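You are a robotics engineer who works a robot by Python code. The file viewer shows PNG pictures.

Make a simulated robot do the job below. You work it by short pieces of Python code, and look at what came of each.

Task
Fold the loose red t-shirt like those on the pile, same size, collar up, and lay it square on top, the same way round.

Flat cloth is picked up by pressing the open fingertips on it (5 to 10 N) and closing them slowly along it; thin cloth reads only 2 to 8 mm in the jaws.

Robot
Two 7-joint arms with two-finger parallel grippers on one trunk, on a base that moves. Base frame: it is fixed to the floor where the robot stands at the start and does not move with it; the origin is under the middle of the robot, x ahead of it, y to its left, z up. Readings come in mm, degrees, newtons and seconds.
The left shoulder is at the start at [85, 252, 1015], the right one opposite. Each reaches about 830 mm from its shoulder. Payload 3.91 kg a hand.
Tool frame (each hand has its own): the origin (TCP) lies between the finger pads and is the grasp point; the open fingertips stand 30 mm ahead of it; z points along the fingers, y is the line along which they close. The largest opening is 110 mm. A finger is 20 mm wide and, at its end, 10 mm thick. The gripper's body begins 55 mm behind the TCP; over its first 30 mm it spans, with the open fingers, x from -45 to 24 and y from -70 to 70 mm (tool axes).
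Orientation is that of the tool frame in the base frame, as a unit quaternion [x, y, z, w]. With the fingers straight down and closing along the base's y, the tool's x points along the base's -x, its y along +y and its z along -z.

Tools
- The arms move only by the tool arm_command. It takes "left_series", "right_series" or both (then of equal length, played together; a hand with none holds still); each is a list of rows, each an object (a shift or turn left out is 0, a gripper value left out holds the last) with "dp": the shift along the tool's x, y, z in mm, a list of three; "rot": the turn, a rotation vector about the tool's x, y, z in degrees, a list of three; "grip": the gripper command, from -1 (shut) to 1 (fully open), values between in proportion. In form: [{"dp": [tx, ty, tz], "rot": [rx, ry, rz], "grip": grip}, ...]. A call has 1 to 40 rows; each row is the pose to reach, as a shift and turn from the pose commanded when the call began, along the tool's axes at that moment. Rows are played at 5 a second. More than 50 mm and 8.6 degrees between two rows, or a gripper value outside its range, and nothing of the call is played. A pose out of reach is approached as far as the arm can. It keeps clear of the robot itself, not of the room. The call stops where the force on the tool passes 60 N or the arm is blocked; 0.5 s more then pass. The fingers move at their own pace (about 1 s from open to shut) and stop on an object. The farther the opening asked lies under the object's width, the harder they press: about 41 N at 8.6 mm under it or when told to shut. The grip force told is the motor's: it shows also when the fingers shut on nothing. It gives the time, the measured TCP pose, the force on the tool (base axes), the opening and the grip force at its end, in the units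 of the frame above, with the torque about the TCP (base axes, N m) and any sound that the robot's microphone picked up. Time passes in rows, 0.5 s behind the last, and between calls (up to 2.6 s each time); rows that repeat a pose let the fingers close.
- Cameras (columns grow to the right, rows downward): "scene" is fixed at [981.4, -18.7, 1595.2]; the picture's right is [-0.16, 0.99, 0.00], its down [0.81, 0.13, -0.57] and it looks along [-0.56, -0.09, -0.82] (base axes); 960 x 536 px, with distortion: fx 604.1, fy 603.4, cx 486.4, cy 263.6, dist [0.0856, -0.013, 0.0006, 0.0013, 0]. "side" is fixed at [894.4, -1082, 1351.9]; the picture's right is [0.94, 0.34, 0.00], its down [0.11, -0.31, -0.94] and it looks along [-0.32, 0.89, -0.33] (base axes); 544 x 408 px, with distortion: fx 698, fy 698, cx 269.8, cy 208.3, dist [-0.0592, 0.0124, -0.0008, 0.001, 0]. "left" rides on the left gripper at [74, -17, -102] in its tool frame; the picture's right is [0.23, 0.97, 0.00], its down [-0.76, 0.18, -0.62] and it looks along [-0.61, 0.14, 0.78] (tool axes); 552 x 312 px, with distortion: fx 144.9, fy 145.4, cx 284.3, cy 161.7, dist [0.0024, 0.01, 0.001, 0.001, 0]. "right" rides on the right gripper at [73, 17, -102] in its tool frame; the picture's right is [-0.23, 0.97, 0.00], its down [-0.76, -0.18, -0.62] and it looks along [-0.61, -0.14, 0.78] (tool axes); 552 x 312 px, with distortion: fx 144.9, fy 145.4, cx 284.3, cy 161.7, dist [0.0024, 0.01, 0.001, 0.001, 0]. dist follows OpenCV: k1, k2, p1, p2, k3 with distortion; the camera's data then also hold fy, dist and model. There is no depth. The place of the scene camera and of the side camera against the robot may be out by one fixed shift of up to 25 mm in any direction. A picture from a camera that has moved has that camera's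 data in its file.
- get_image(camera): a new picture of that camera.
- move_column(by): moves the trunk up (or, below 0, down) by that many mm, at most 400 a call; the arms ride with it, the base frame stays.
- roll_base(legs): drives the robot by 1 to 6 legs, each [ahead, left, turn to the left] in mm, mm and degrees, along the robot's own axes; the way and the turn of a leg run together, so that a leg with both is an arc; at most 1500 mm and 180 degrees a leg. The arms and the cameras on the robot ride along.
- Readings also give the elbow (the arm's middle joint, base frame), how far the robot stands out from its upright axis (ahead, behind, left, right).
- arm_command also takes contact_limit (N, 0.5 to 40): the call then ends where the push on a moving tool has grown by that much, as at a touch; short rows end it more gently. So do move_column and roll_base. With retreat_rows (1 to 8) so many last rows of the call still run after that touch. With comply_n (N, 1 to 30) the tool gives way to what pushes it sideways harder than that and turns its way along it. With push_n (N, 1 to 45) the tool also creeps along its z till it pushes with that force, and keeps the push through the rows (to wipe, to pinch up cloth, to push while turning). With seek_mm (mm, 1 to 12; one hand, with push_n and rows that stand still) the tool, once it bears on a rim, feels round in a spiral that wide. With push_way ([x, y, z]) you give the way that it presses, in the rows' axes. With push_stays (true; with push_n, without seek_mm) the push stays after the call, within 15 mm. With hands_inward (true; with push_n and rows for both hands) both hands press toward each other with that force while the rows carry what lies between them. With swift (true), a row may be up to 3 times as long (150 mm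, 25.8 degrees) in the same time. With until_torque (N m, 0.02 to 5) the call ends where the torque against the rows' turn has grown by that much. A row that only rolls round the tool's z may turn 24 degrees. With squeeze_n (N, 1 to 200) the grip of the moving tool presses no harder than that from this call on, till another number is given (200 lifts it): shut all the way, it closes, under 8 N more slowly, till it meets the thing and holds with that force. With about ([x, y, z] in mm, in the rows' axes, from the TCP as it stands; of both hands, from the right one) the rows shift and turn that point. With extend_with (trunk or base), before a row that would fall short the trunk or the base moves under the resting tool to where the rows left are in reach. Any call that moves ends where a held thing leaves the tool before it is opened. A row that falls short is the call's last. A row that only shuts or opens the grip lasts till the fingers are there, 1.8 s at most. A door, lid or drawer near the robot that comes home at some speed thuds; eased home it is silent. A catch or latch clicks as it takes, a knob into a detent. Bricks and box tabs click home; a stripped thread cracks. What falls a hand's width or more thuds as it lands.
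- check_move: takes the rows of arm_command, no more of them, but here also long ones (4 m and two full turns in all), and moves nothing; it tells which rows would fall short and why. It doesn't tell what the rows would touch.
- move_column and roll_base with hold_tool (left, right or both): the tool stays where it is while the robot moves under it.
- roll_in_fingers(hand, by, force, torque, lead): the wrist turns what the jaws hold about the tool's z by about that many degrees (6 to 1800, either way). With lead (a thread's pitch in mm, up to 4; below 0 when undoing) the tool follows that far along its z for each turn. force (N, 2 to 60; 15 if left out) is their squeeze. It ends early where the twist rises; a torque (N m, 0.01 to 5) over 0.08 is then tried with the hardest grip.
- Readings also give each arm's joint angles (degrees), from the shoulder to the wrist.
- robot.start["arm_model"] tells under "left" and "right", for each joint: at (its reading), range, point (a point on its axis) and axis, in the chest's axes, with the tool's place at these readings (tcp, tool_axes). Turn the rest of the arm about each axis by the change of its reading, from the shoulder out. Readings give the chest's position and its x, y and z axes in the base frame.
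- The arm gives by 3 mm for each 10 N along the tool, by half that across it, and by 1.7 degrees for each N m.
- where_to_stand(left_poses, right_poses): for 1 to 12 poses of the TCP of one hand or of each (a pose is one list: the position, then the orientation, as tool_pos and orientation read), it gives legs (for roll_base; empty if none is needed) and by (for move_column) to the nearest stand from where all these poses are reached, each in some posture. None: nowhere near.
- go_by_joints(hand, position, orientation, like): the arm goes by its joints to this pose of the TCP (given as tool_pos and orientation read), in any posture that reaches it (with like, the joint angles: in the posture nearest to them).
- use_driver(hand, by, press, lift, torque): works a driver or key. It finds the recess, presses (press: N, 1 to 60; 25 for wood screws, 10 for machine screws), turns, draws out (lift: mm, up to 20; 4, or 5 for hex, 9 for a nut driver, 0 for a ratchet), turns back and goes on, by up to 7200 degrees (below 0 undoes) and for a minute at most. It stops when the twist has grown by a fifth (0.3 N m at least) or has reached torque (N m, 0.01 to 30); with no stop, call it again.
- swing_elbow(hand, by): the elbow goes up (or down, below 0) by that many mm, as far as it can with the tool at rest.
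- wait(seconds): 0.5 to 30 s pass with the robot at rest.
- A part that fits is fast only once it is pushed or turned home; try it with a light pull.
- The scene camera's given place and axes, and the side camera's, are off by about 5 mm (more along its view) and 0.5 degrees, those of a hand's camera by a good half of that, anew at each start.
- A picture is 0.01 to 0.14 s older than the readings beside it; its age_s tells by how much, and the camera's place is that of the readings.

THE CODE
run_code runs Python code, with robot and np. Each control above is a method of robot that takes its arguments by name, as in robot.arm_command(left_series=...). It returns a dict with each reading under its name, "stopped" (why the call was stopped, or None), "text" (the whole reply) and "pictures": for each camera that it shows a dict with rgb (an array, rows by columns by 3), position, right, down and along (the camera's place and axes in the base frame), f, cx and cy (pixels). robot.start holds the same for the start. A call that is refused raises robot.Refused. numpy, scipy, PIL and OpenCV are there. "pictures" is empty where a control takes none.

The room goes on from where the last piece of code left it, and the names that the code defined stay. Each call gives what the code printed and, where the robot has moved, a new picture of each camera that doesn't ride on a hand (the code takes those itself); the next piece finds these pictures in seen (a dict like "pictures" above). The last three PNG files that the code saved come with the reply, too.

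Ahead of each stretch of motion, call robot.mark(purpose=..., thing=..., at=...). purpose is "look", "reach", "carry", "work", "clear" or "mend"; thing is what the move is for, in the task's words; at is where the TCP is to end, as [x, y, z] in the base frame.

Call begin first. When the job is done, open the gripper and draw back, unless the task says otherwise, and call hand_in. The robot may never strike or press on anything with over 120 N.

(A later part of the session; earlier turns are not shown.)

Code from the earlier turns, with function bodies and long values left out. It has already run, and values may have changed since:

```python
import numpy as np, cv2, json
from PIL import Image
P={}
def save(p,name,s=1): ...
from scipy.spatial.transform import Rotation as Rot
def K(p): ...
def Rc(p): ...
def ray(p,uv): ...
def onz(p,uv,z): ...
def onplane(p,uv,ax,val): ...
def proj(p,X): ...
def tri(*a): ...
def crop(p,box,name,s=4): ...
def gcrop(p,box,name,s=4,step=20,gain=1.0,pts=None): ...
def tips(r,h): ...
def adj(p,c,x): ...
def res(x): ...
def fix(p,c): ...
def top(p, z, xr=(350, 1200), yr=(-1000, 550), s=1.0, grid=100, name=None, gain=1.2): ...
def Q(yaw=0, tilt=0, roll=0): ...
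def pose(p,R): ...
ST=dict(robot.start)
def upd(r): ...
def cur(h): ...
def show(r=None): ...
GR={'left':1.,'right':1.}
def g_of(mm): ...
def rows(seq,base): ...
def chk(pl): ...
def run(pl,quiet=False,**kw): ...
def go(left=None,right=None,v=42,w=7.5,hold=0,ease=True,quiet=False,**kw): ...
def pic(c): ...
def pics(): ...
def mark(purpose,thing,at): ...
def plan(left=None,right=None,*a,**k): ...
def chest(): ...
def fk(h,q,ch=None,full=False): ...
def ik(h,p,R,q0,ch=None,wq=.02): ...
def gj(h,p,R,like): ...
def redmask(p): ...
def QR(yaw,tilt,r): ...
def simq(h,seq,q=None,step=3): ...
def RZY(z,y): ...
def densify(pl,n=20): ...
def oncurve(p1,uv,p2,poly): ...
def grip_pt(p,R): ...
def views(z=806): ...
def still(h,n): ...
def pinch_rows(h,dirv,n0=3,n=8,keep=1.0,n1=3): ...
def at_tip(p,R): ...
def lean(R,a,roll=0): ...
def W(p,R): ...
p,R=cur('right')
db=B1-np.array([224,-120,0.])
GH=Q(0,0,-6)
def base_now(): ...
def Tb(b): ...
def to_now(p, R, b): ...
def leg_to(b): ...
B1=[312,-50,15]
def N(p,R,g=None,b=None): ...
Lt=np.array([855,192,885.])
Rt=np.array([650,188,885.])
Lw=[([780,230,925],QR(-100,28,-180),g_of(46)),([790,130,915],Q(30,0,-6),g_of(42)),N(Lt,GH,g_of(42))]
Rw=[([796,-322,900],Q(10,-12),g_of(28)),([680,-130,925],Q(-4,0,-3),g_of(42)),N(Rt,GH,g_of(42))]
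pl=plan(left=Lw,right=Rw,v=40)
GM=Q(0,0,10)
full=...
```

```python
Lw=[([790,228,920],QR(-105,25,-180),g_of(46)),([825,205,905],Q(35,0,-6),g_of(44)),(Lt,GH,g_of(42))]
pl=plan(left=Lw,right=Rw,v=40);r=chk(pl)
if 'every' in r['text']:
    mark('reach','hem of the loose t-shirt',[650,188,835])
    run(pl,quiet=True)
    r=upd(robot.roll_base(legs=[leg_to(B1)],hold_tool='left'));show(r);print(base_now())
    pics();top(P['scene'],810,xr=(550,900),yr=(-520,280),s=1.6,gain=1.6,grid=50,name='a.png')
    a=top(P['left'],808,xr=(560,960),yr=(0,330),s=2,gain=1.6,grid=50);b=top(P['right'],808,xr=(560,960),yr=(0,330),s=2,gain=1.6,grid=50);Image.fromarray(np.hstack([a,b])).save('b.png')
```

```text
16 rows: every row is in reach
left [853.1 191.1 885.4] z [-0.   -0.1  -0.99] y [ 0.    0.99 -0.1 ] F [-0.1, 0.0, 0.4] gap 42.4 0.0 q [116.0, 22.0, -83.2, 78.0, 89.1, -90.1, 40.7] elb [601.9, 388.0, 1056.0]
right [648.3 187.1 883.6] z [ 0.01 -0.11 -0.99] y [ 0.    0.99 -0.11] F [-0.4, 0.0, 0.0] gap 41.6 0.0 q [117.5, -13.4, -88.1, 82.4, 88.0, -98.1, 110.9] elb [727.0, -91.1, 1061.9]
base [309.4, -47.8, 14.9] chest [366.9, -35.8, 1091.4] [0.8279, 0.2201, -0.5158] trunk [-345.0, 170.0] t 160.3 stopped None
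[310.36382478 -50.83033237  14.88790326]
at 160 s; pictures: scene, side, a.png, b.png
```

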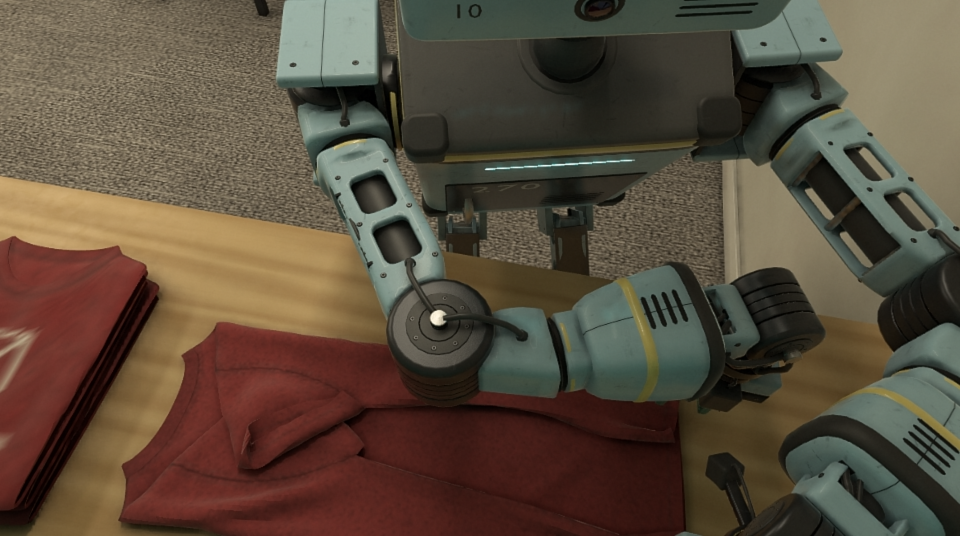

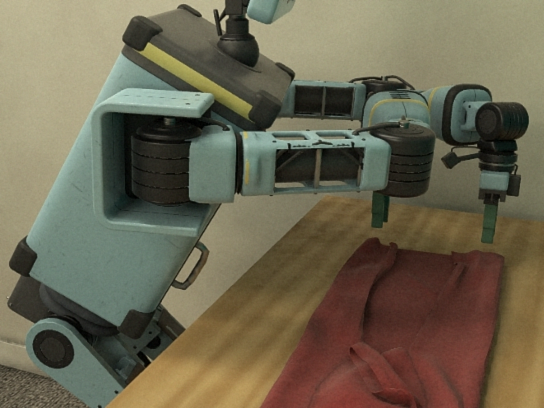

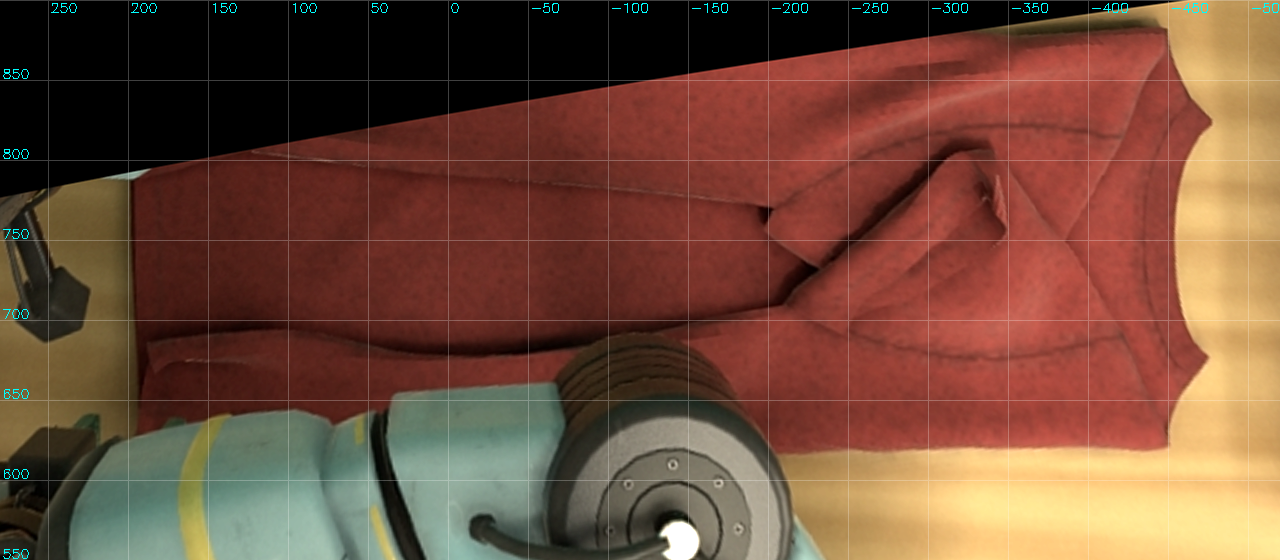

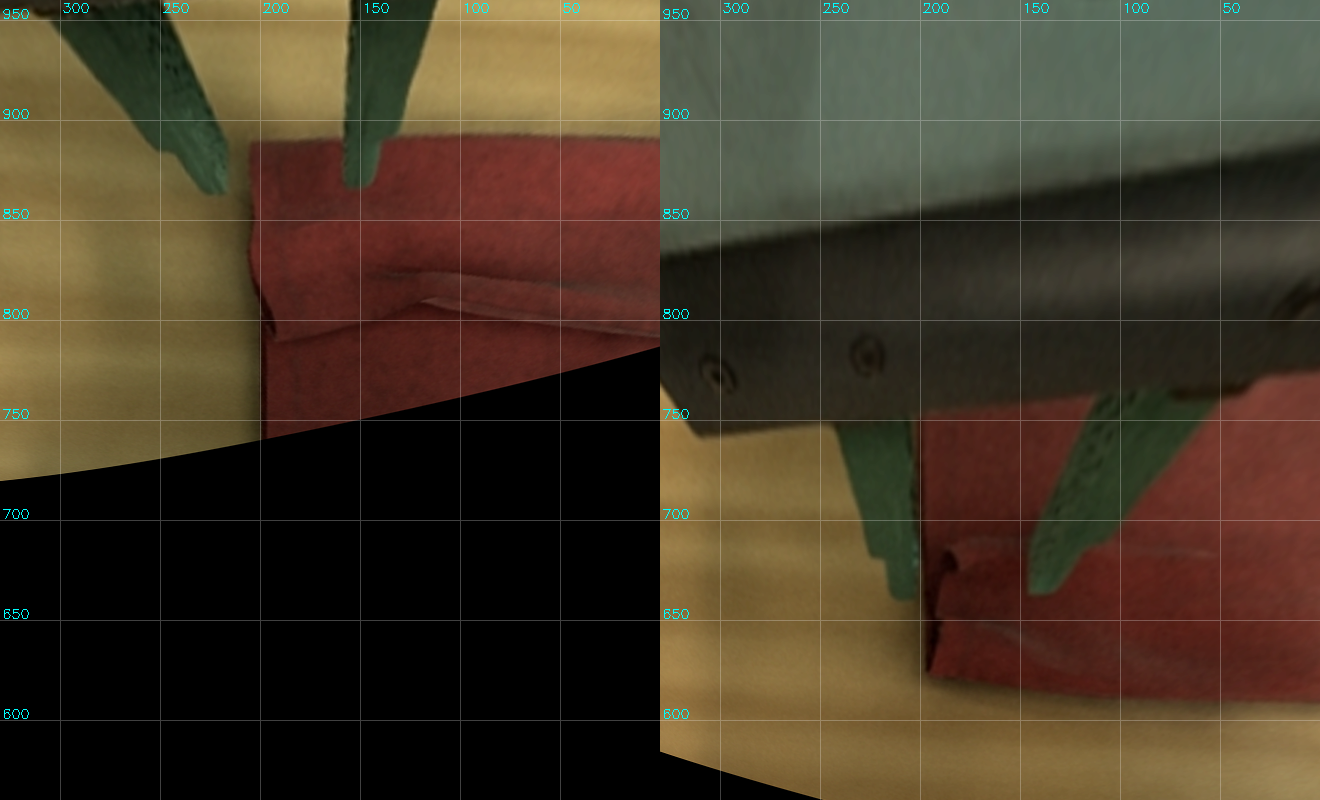

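```python
go(left=[([856,195,841],GH)],right=[([648,189.5,837],GH)],v=22,quiet=True)
pw=[float(v) for v in GH.inv().apply([0,0,-1])]
r=upd(robot.arm_command(left_series=still('left',5),right_series=still('right',5),push_n=8,push_way=pw));print(cur('left')[0],cur('right')[0],ST['left_wrist_force'],ST['right_wrist_force'])
r=upd(robot.arm_command(left_series=pinch_rows('left',[0,-1,0]),right_series=pinch_rows('right',[0,-1,0]),push_n=8,push_way=pw));GR['left']=GR['right']=-1.;show(r)
pics();gcrop(P['left'],(170,40,400,200),'b.png',4,gain=2.2);gcrop(P['right'],(170,40,400,200),'c.png',4,gain=2.2);gcrop(P['side'],(330,190,544,300),'a.png',6,gain=1.8)
```

```text
[856.3 195.  837.6] [647.8 189.6 831.6] [-1.1, 1.2, 7.8] [0.2, -2.0, 9.1]
left [856.6 176.6 838.5] z [ 0.   -0.11 -0.99] y [ 0.    0.99 -0.11] F [0.1, 2.2, 7.6] gap 7.8 10.0 q [111.4, 19.9, -84.0, 76.3, 85.1, -86.3, 41.0] elb [605.9, 377.2, 1029.6]
right [647.5 171.8 832. ] z [ 0.   -0.1  -0.99] y [ 0.    0.99 -0.1 ] F [-0.8, 1.3, 8.9] gap 6.8 8.9 q [112.0, -10.5, -91.8, 85.8, 83.2, -94.6, 111.5] elb [733.1, -106.1, 1029.8]
base [309.6, -47.7, 14.9] chest [366.5, -35.6, 1091.5] [0.8282, 0.2202, -0.5154] trunk [-345.0, 170.0] t 170.8 stopped None
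  > left joints allow a turn about the tool's z of: [210.0, -130.0]
  > right joints allow a turn about the tool's z of: [60.0, -280.0]
at 171 s; pictures: scene, side, b.png, c.png, a.png
```

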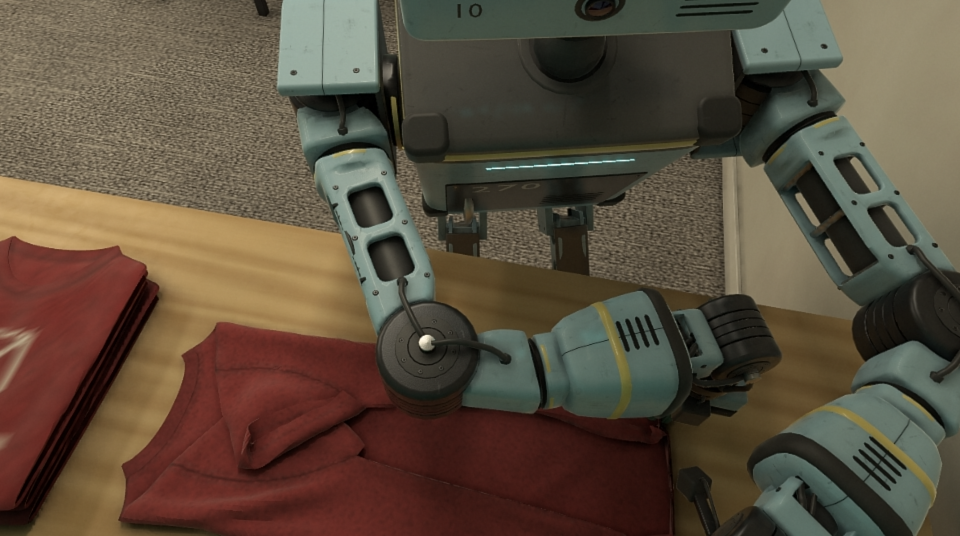

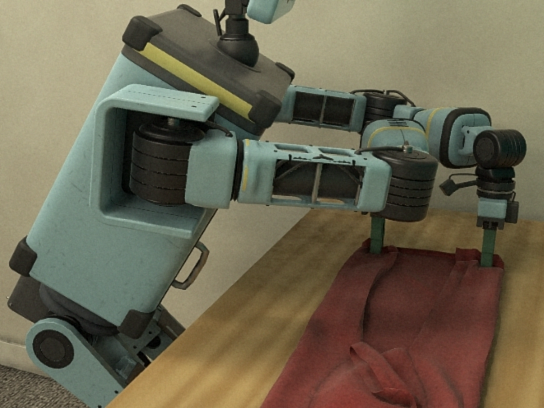

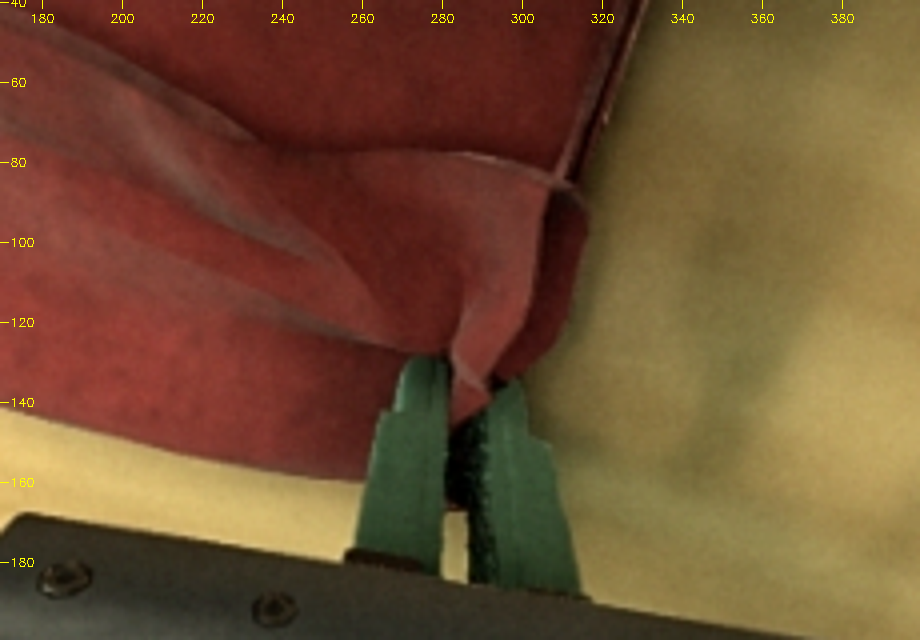

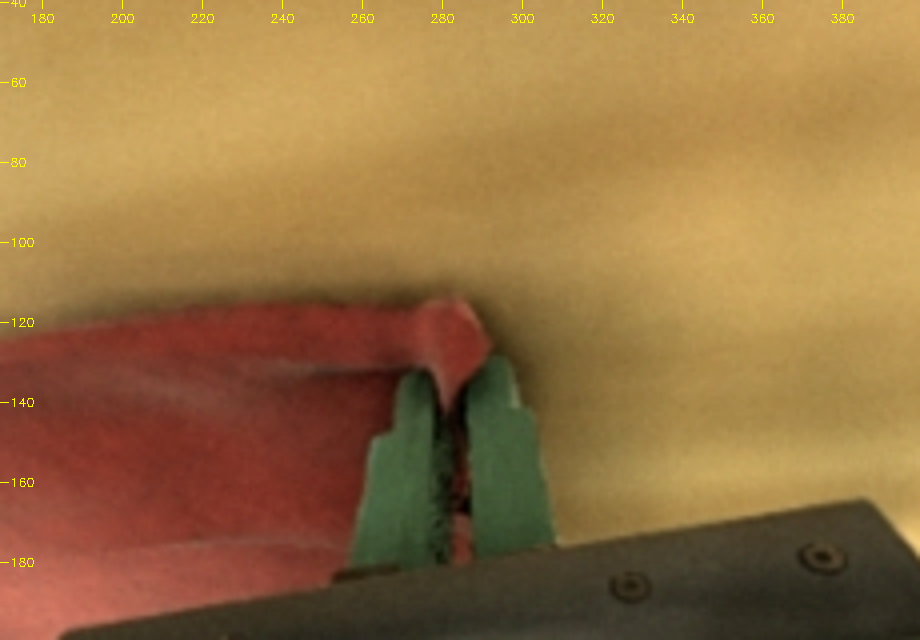

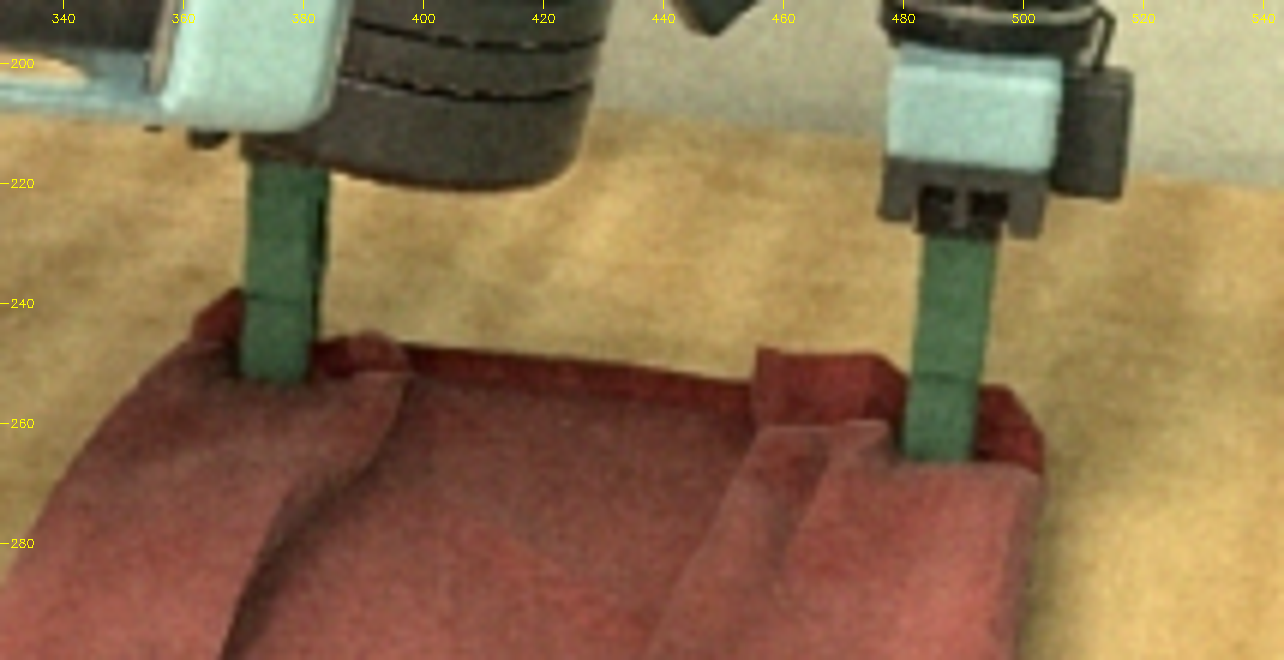

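```python
r=upd(robot.arm_command(left_series=[dict(grip=-1.)]*3,right_series=[dict(grip=-1.)]*3));show(r)
```

```text
left [856.7 176.6 838.5] z [ 0.   -0.11 -0.99] y [-0.    0.99 -0.11] F [0.1, 2.2, 7.8] gap 7.9 9.8 q [111.4, 19.9, -84.0, 76.3, 85.1, -86.3, 41.0] elb [605.9, 377.2, 1029.6]
right [647.5 171.8 832. ] z [ 0.   -0.1  -0.99] y [ 0.    0.99 -0.1 ] F [-0.9, 1.3, 8.6] gap 6.8 8.9 q [112.1, -10.5, -91.8, 85.8, 83.3, -94.6, 111.5] elb [733.1, -106.1, 1029.8]
base [309.6, -47.7, 14.9] chest [366.5, -35.5, 1091.4] [0.8282, 0.2202, -0.5154] trunk [-345.0, 170.0] t 171.5 stopped None
  > left joints allow a turn about the tool's z of: [210.0, -130.0]
  > right joints allow a turn about the tool's z of: [60.0, -280.0]
at 172 s; pictures: scene, side
```

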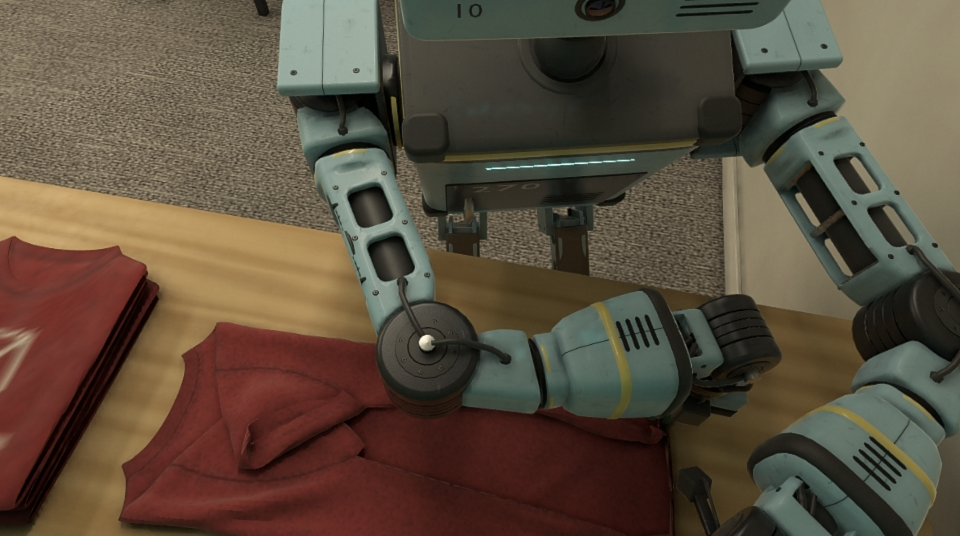

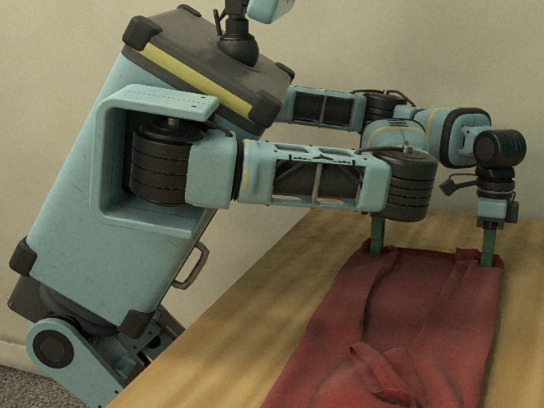

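```python
r=upd(robot.arm_command(left_series=[dict(grip=-1.)]*2,right_series=[dict(grip=-1.)]*2,squeeze_n=40));show(r)
```

```text
left [856.7 176.6 838.5] z [ 0.   -0.11 -0.99] y [ 0.    0.99 -0.11] F [0.0, 2.3, 7.9] gap 7.9 10.1 q [111.4, 19.9, -84.0, 76.3, 85.1, -86.3, 41.0] elb [605.9, 377.2, 1029.6]
right [647.5 171.8 832. ] z [ 0.   -0.1  -0.99] y [ 0.    0.99 -0.1 ] F [-0.7, 1.1, 9.0] gap 6.8 8.8 q [112.1, -10.5, -91.8, 85.8, 83.3, -94.6, 111.5] elb [733.1, -106.1, 1029.8]
base [309.6, -47.7, 14.9] chest [366.5, -35.5, 1091.4] [0.8282, 0.2202, -0.5154] trunk [-345.0, 170.0] t 172.0 stopped None
  > left joints allow a turn about the tool's z of: [210.0, -130.0]
  > right joints allow a turn about the tool's z of: [60.0, -280.0]
at 172 s; pictures: scene, side
```

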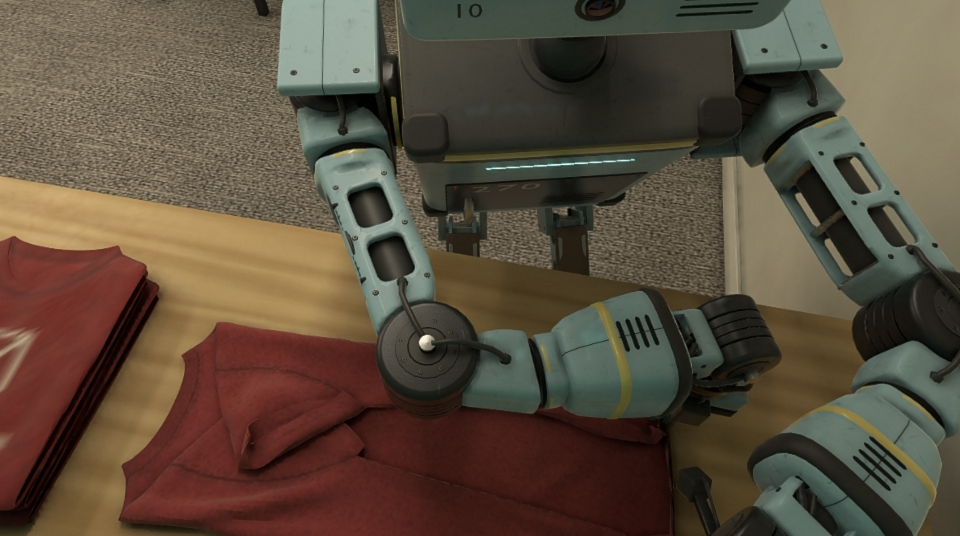

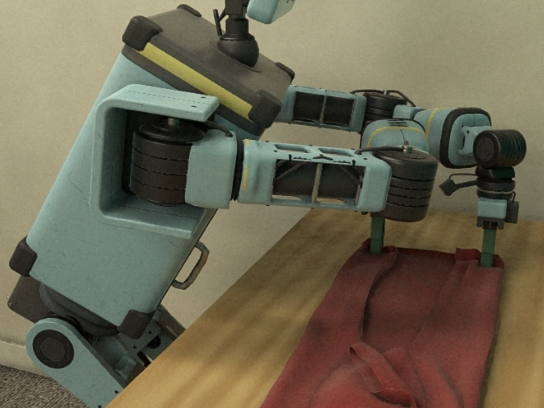

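```python
B2=[312,-375,0]
def ride(p,R,b):
    R1,t1=Tb(b);R0,t0=Tb(base_now());D=R1*R0.inv();return D.apply(np.array(p,float)-t0)+t1,D*R
Lw=[([857,168,885],Q(0,0,-2)),([857,138,950],Q(3,0,8)),([856,108,995],Q(6,0,15))]
Rw=[([647,163,879],Q(0,0,-2)),([646,125,944],Q(3,0,8)),([645,84,989],Q(6,0,15))]
print(ride(*Lw[-1],B2)[0],ride(*Rw[-1],B2)[0],leg_to(B2))
pl=plan(left=Lw,right=Rw,v=25);r=chk(pl)
if 'every' in r['text']:
    mark('work','hem of the loose t-shirt',[856,-420,852])
    run(pl,squeeze_n=200);pics();gcrop(P['side'],(250,100,544,408),'a.png',3.5,gain=1.8)
```

```text
[ 880.43722579 -362.09551432  995.        ] [ 670.35484082 -331.07307848  989.        ] [-40.13474824807914, -322.90488847503957, -14.889211301796434]
10 rows: every row is in reach
left [856.7 106.7 990.6] z [-0.03  0.26 -0.97] y [-0.1   0.96  0.26] F [-0.9, -1.0, -0.7] gap 4.0 40.9 q [134.0, 0.7, -93.3, 65.0, 94.1, -105.1, 53.9] elb [640.0, 270.9, 1153.0]
right [646.5  83.2 986. ] z [-0.03  0.25 -0.97] y [-0.1   0.96  0.26] F [0.9, 0.1, -0.2] gap 3.9 41.2 q [119.1, 12.1, -71.7, 118.3, 90.5, -93.3, 114.6] elb [779.8, -230.0, 1079.0]
base [309.6, -47.7, 14.9] chest [367.7, -35.5, 1090.9] [0.8275, 0.2201, -0.5165] trunk [-345.0, 170.0] t 174.4 stopped None
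  > left joints allow a turn about the tool's z of: [220.0, -120.0]
  > right joints allow a turn about the tool's z of: [50.0, -280.0]
at 175 s; pictures: scene, side, a.png
```

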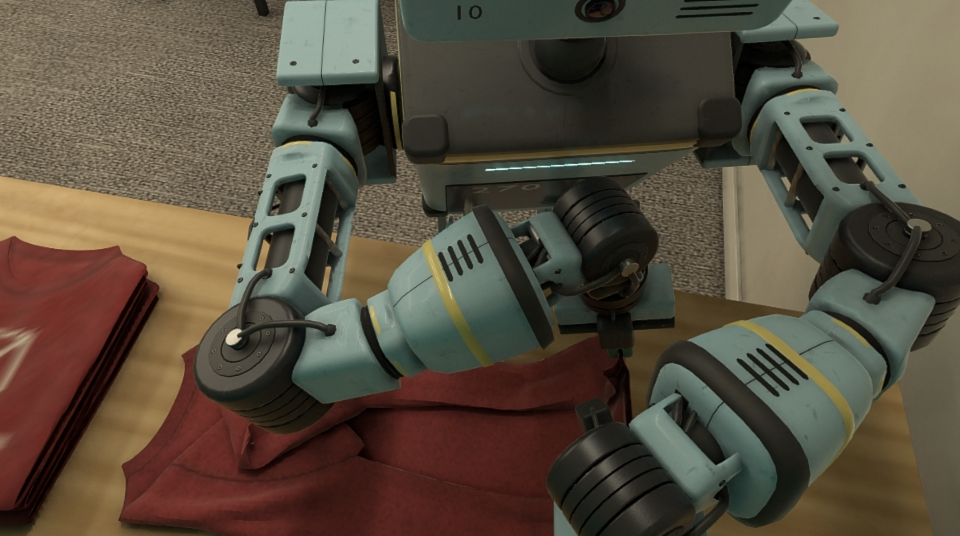

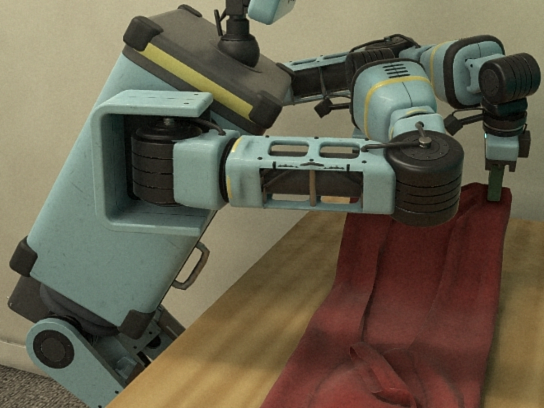

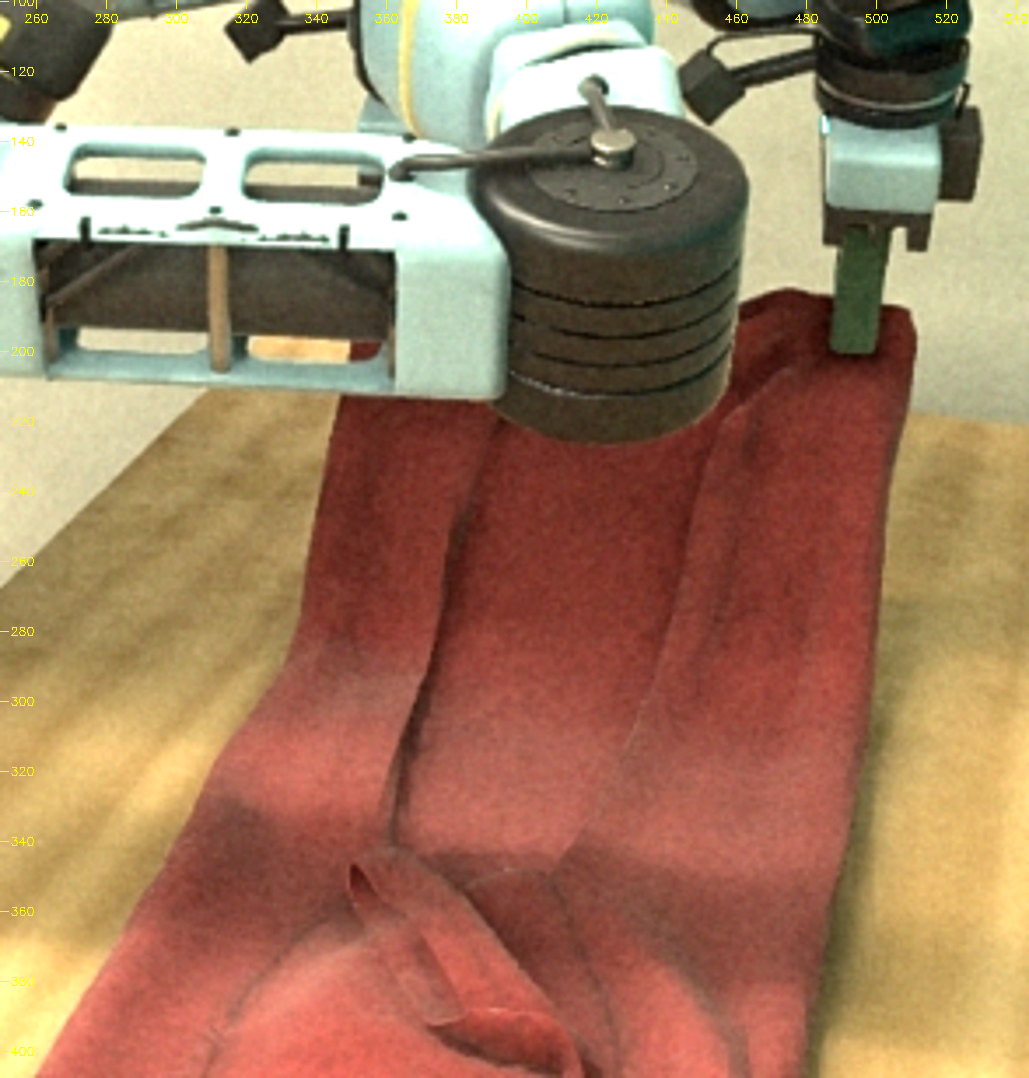

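```python
B2=[298,-368,0]
print(ride(*cur('left'),B2)[0],ride(*cur('right'),B2)[0])
r=upd(robot.roll_base(legs=[leg_to(B2)]));show(r);print(base_now())
pics();gcrop(P['side'],(200,150,544,408),'b.png',3.5,gain=1.8);top(P['scene'],812,xr=(550,900),yr=(-520,50),s=2,gain=1.6,grid=50,name='a.png')
GE=Q(0,0,30)
pl=plan(left=[([854,-405,925],Q(-3,0,24)),([853,-424,858],GE)],right=[([648,-395,920],Q(-3,0,24)),([646,-424,853],GE)],v=20);chk(pl);simq('left',pl['left'],step=4);simq('right',pl['right'],step=4);
```

```text
[ 865.62111968 -356.27287343  990.6       ] [ 656.44339283 -324.95245535  986.        ]
left [ 864.4 -353.5  990.1] z [ 0.04  0.26 -0.96] y [0.15 0.95 0.26] F [-1.0, -0.7, -0.6] gap 4.0 40.9 q [133.9, 0.8, -93.3, 65.2, 94.1, -105.1, 54.1] elb [698.2, -139.0, 1152.9]
right [ 655.5 -321.8  985.6] z [ 0.04  0.25 -0.97] y [0.15 0.96 0.25] F [0.6, 0.0, -0.2] gap 3.9 41.3 q [119.1, 12.0, -71.8, 118.2, 90.4, -93.2, 114.5] elb [704.0, -658.9, 1078.1]
base [299.7, -361.3, -0.1] chest [355.5, -365.2, 1091.0] [0.8562, -0.0011, -0.5166] trunk [-344.0, 170.0] t 178.5 stopped None
[ 2.97000048e+02 -3.65124842e+02 -7.36105148e-02]
11 rows: left hand would fall short: row 7, 8, 9, 10, 11 (row 7: the arm would meet the robot's body; short by 15.0 mm and 2.0 degrees; no clear posture reaches the last pose from here; it does with the base 0.0 mm ahead and -100.0 to the left; it does with the tool turned by [-11.0, -9.0, -5.0] degrees about the base axes; with extend_with the robot looks for a place from which the rows are in reach)
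[ 857. -388.  955.] [ 131.   -8.  -97.   58.   92. -106.   58.] 0.0 elb [ 694. -188. 1134.]
[ 853. -416.  896.] [ 125.  -18. -103.   44.   89. -106.   59.] 0.0 elb [ 679. -246. 1096.]
[ 853. -424.  858.] [ 115.  -22.  -93.   36.   71. -110.   57.] 3.0 elb [ 667. -269. 1050.]
[ 650. -370.  950.] [112.  24. -72. 129.  86. -87. 108.] 0.0 elb [ 685. -728. 1039.]
[ 647. -411.  891.] [101.  38. -74. 136.  79. -77.  96.] 0.0 elb [ 640. -797.  993.]
[ 646. -424.  853.] [ 95.  43. -76. 136.  74. -70.  89.] 0.0 elb [ 612. -822.  971.]
at 178 s; pictures: scene, side, b.png, a.png
```

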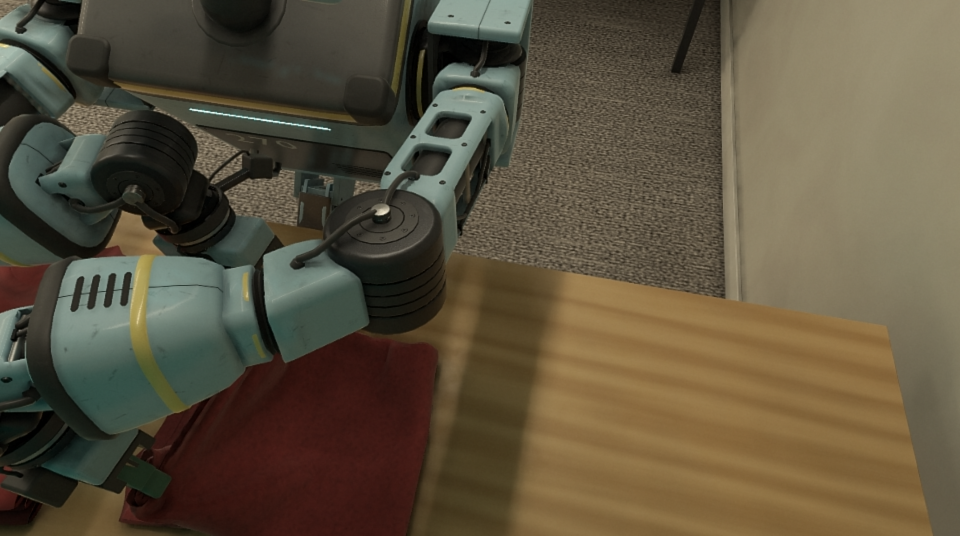

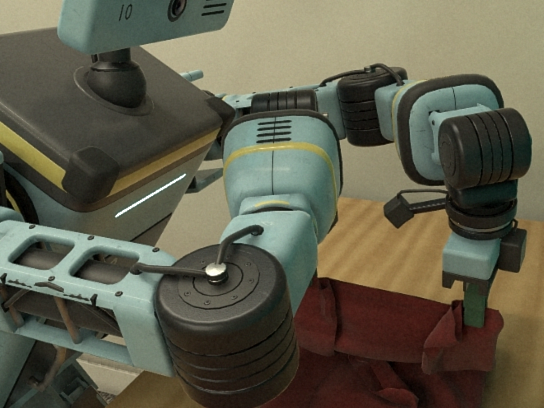

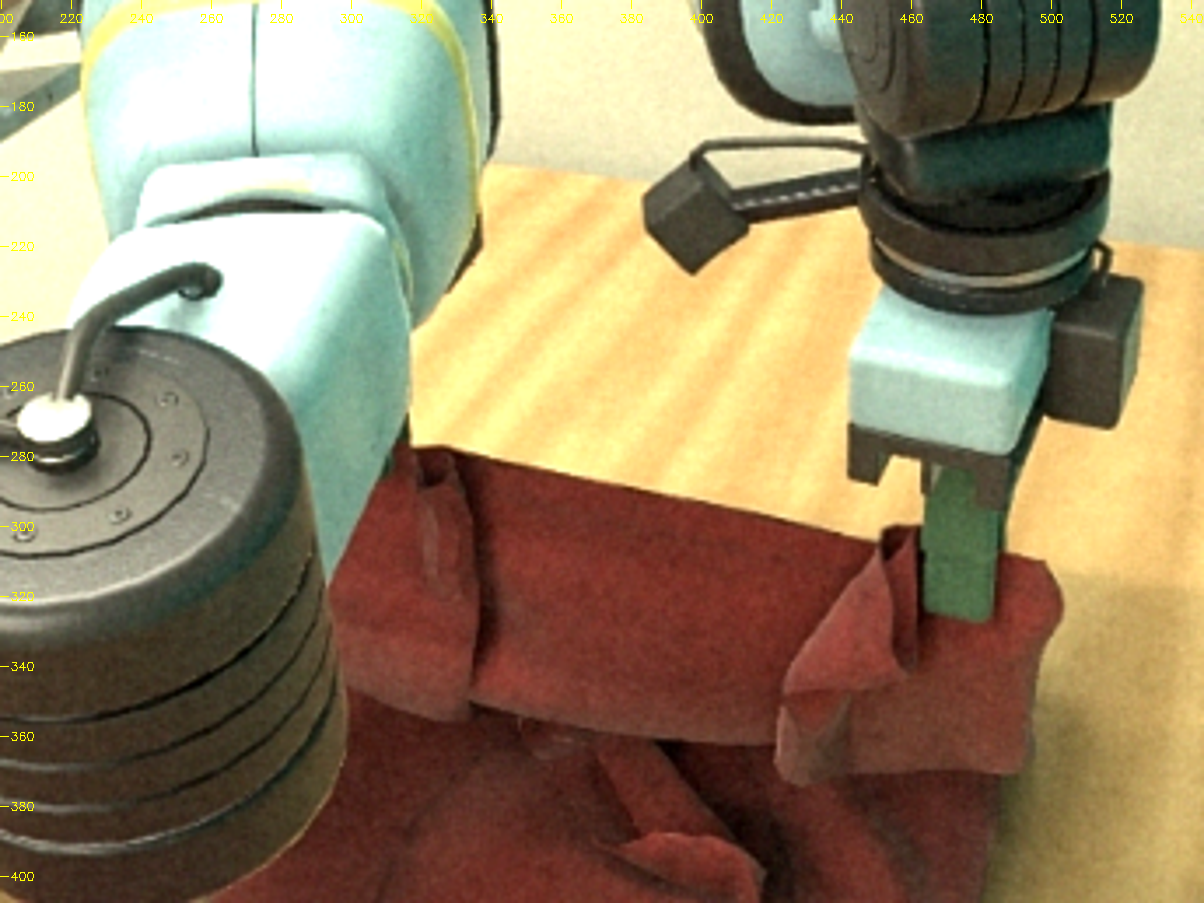

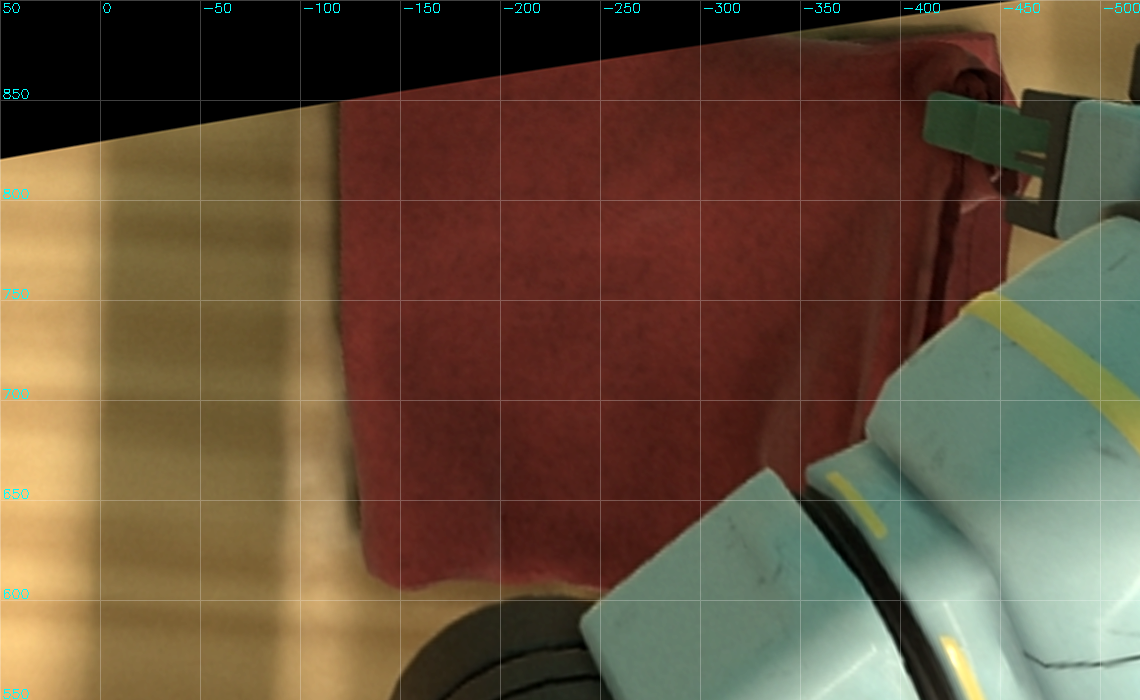

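```python
r=upd(robot.roll_base(legs=[[8,-75,0]],hold_tool='both'));print(r['stopped'],base_now(),cur('left')[0],cur('right')[0])
pl=plan(left=[([855,-398,925],Q(-3,0,24)),([853,-422,862],GE)],right=[([649,-388,920],Q(-3,0,24)),([647,-424,857],GE)],v=20);r=chk(pl)
if 'every' in r['text']:
    run(pl)
    pics();gcrop(P['side'],(200,250,544,408),'b.png',3.5,gain=1.8);top(P['scene'],818,xr=(550,900),yr=(-520,50),s=2,gain=1.6,grid=50,name='a.png')
    a=top(P['left'],815,xr=(560,960),yr=(-530,-80),s=1.6,gain=1.8,grid=50);b=top(P['right'],815,xr=(560,960),yr=(-530,-80),s=1.6,gain=1.8,grid=50);Image.fromarray(np.hstack([a,b])).save('c.png')
```

```text
None [ 3.04600048e+02 -4.40024763e+02 -7.36879723e-02] [ 863.8 -353.6  990.3] [ 655.3 -321.8  985.4]
11 rows: every row is in reach
left [ 852.9 -422.3  862.2] z [ 0.    0.5  -0.87] y [0.   0.87 0.5 ] F [-1.1, -1.2, -0.9] gap 3.9 41.3 q [125.8, -6.3, -108.2, 62.7, 91.3, -103.2, 66.7] elb [707.9, -253.0, 1095.9]
right [ 647.1 -423.6  856.9] z [-0.    0.5  -0.87] y [0.   0.87 0.5 ] F [0.4, 0.6, 0.5] gap 3.9 41.0 q [98.5, 27.8, -79.9, 130.3, 69.5, -72.5, 99.1] elb [666.0, -821.9, 965.0]
base [309.2, -439.7, 0.1] chest [362.9, -440.0, 1089.8] [0.8556, -0.0012, -0.5176] trunk [-343.0, 172.0] t 183.6 stopped None
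  > left joints allow a turn about the tool's z of: [230.0, -100.0]
  > right joints allow a turn about the tool's z of: [90.0, -360.0]
at 184 s; pictures: scene, side, b.png, a.png, c.png
```

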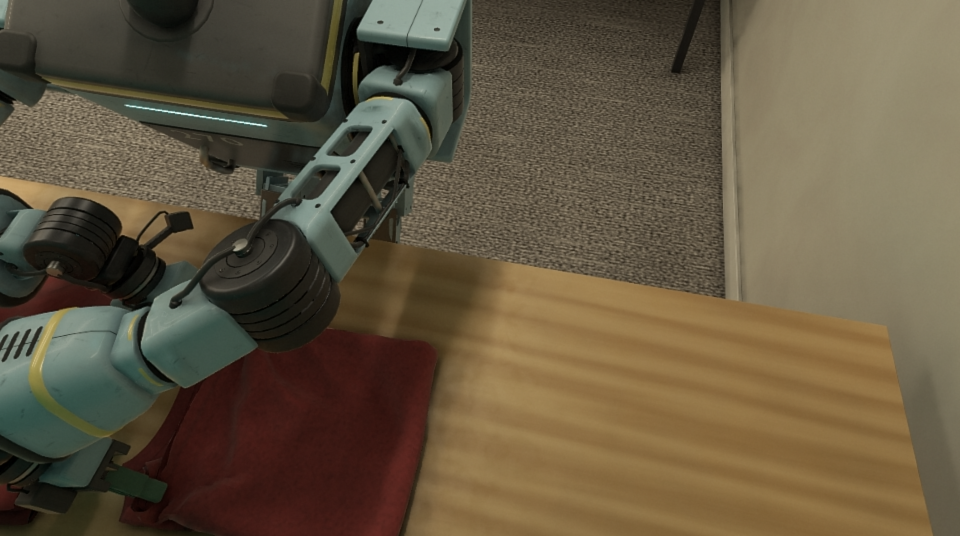

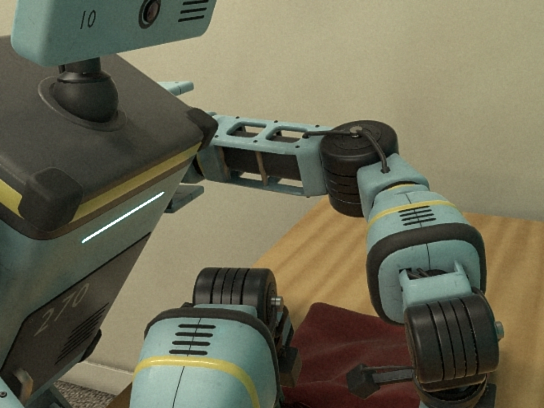

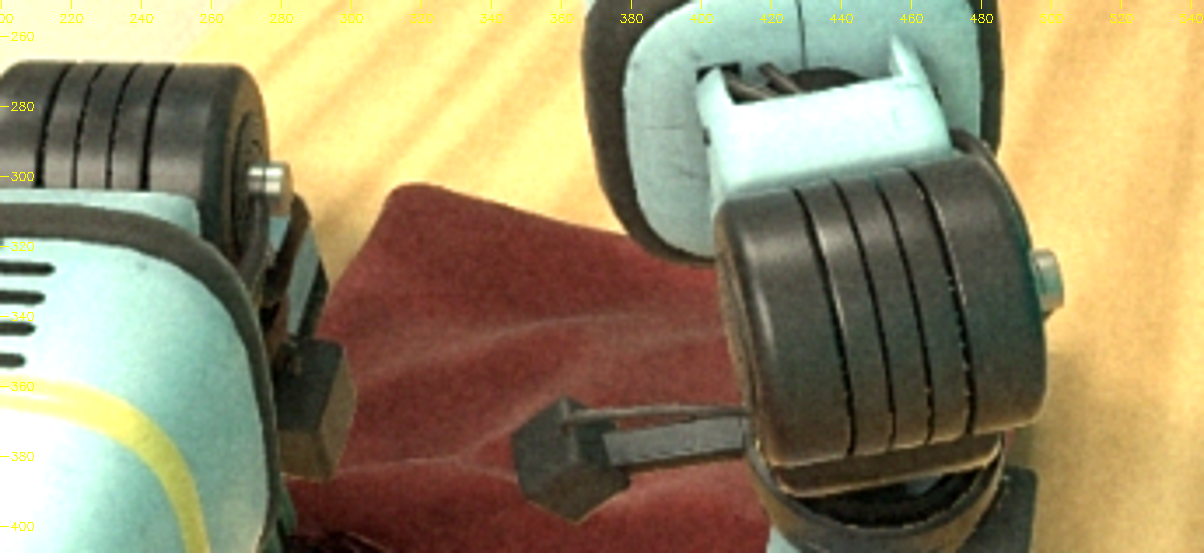

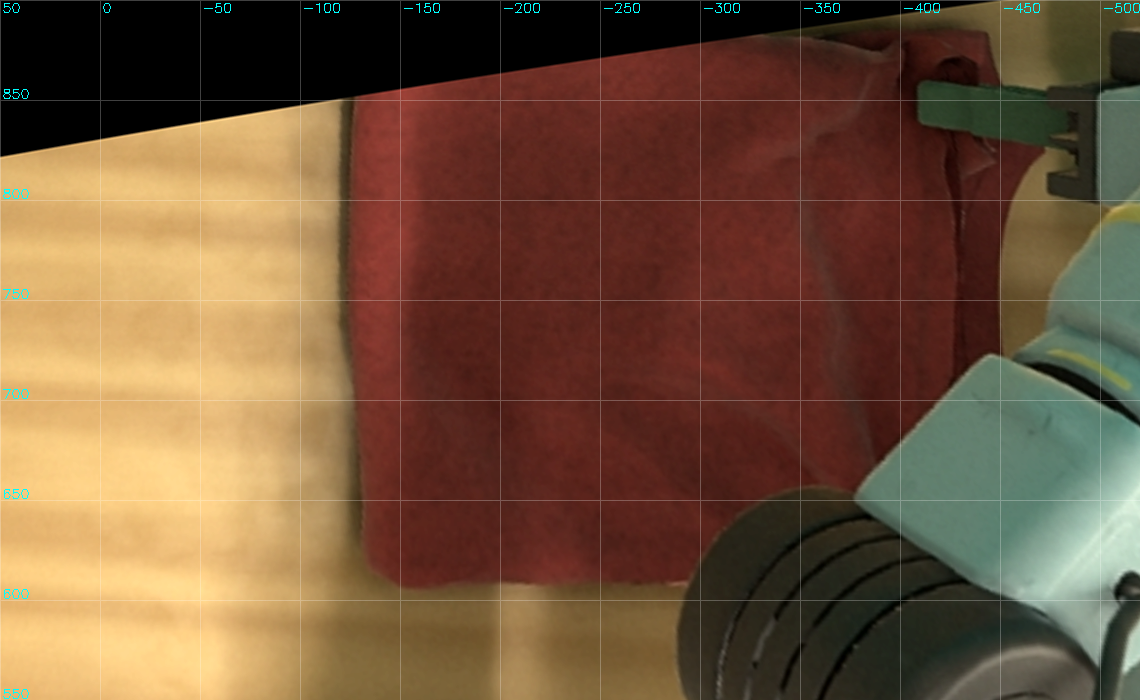

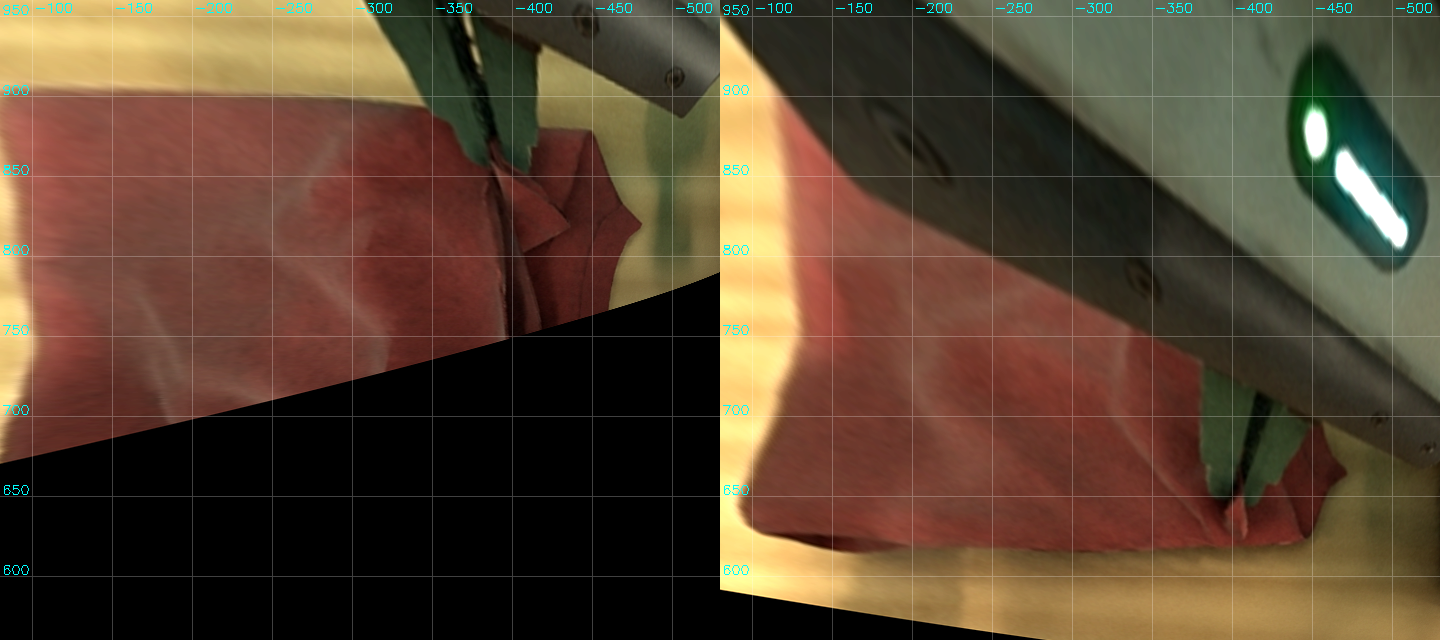

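```python
GE=Q(0,0,38)
pl=plan(left=[([853,-438,855],GE)],right=[([647,-441,850],GE)],v=8,w=4);r=chk(pl)
if 'every' in r['text']:
    run(pl,quiet=True);print(ST['right_elbow'],ST['left_wrist_force'],ST['right_wrist_force'])
    mark('clear','hem of the loose t-shirt',[853,-420,920])
    go(left=[(None,None,g_of(20))],right=[(None,None,g_of(20))],hold=1,quiet=True)
    go(left=[([853,-456,874],GE,g_of(22)),([856,-420,925],Q(0,0,20),g_of(40)),([858,-300,925],Q(0,0,0),g_of(60))],
       right=[([647,-459,869],GE,g_of(22)),([645,-420,920],Q(0,0,20),g_of(40)),([642,-300,920],Q(0,0,0),g_of(60))],v=[14,28,40])
    pics();top(P['scene'],818,xr=(550,900),yr=(-520,50),s=2,gain=1.6,grid=50,name='a.png')
    a=top(P['left'],820,xr=(560,960),yr=(-530,-60),s=1.6,gain=1.8,grid=50);b=top(P['right'],820,xr=(560,960),yr=(-530,-60),s=1.6,gain=1.8,grid=50);Image.fromarray(np.hstack([a,b])).save('c.png')
```

```text
5 rows: every row is in reach
[636.0, -862.0, 948.9] [-1.2, -1.4, -1.1] [0.7, 0.5, 0.5]
left [ 852.9 -444.6  857.4] z [ 0.    0.61 -0.79] y [-0.    0.79  0.61] F [-1.1, -1.5, -1.2] gap 20.0 0.1 q [120.0, -15.1, -104.6, 49.6, 81.4, -112.5, 62.4] elb [694.1, -302.9, 1065.0]
right [ 646.4 -454.6  857.9] z [ 0.01  0.61 -0.79] y [-0.    0.79  0.61] F [0.4, 0.1, 0.7] gap 19.9 0.0 q [94.6, 38.4, -78.1, 135.2, 69.3, -63.0, 93.2] elb [631.8, -875.9, 960.0]
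base [309.2, -439.7, 0.1] chest [363.0, -440.0, 1089.3] [0.8553, -0.0012, -0.5181] trunk [-343.0, 172.0] t 187.9 stopped None
  > left hand out of reach, approached as far as the arm can: row 2 (row 2: the arm would meet the robot's body; short by 9.0 mm and 0.0 degrees)
  > left joints allow a turn about the tool's z of: [10.0, -110.0]
  > right joints allow a turn about the tool's z of: [100.0, -360.0]
at 188 s; pictures: scene, side, a.png, c.png
```

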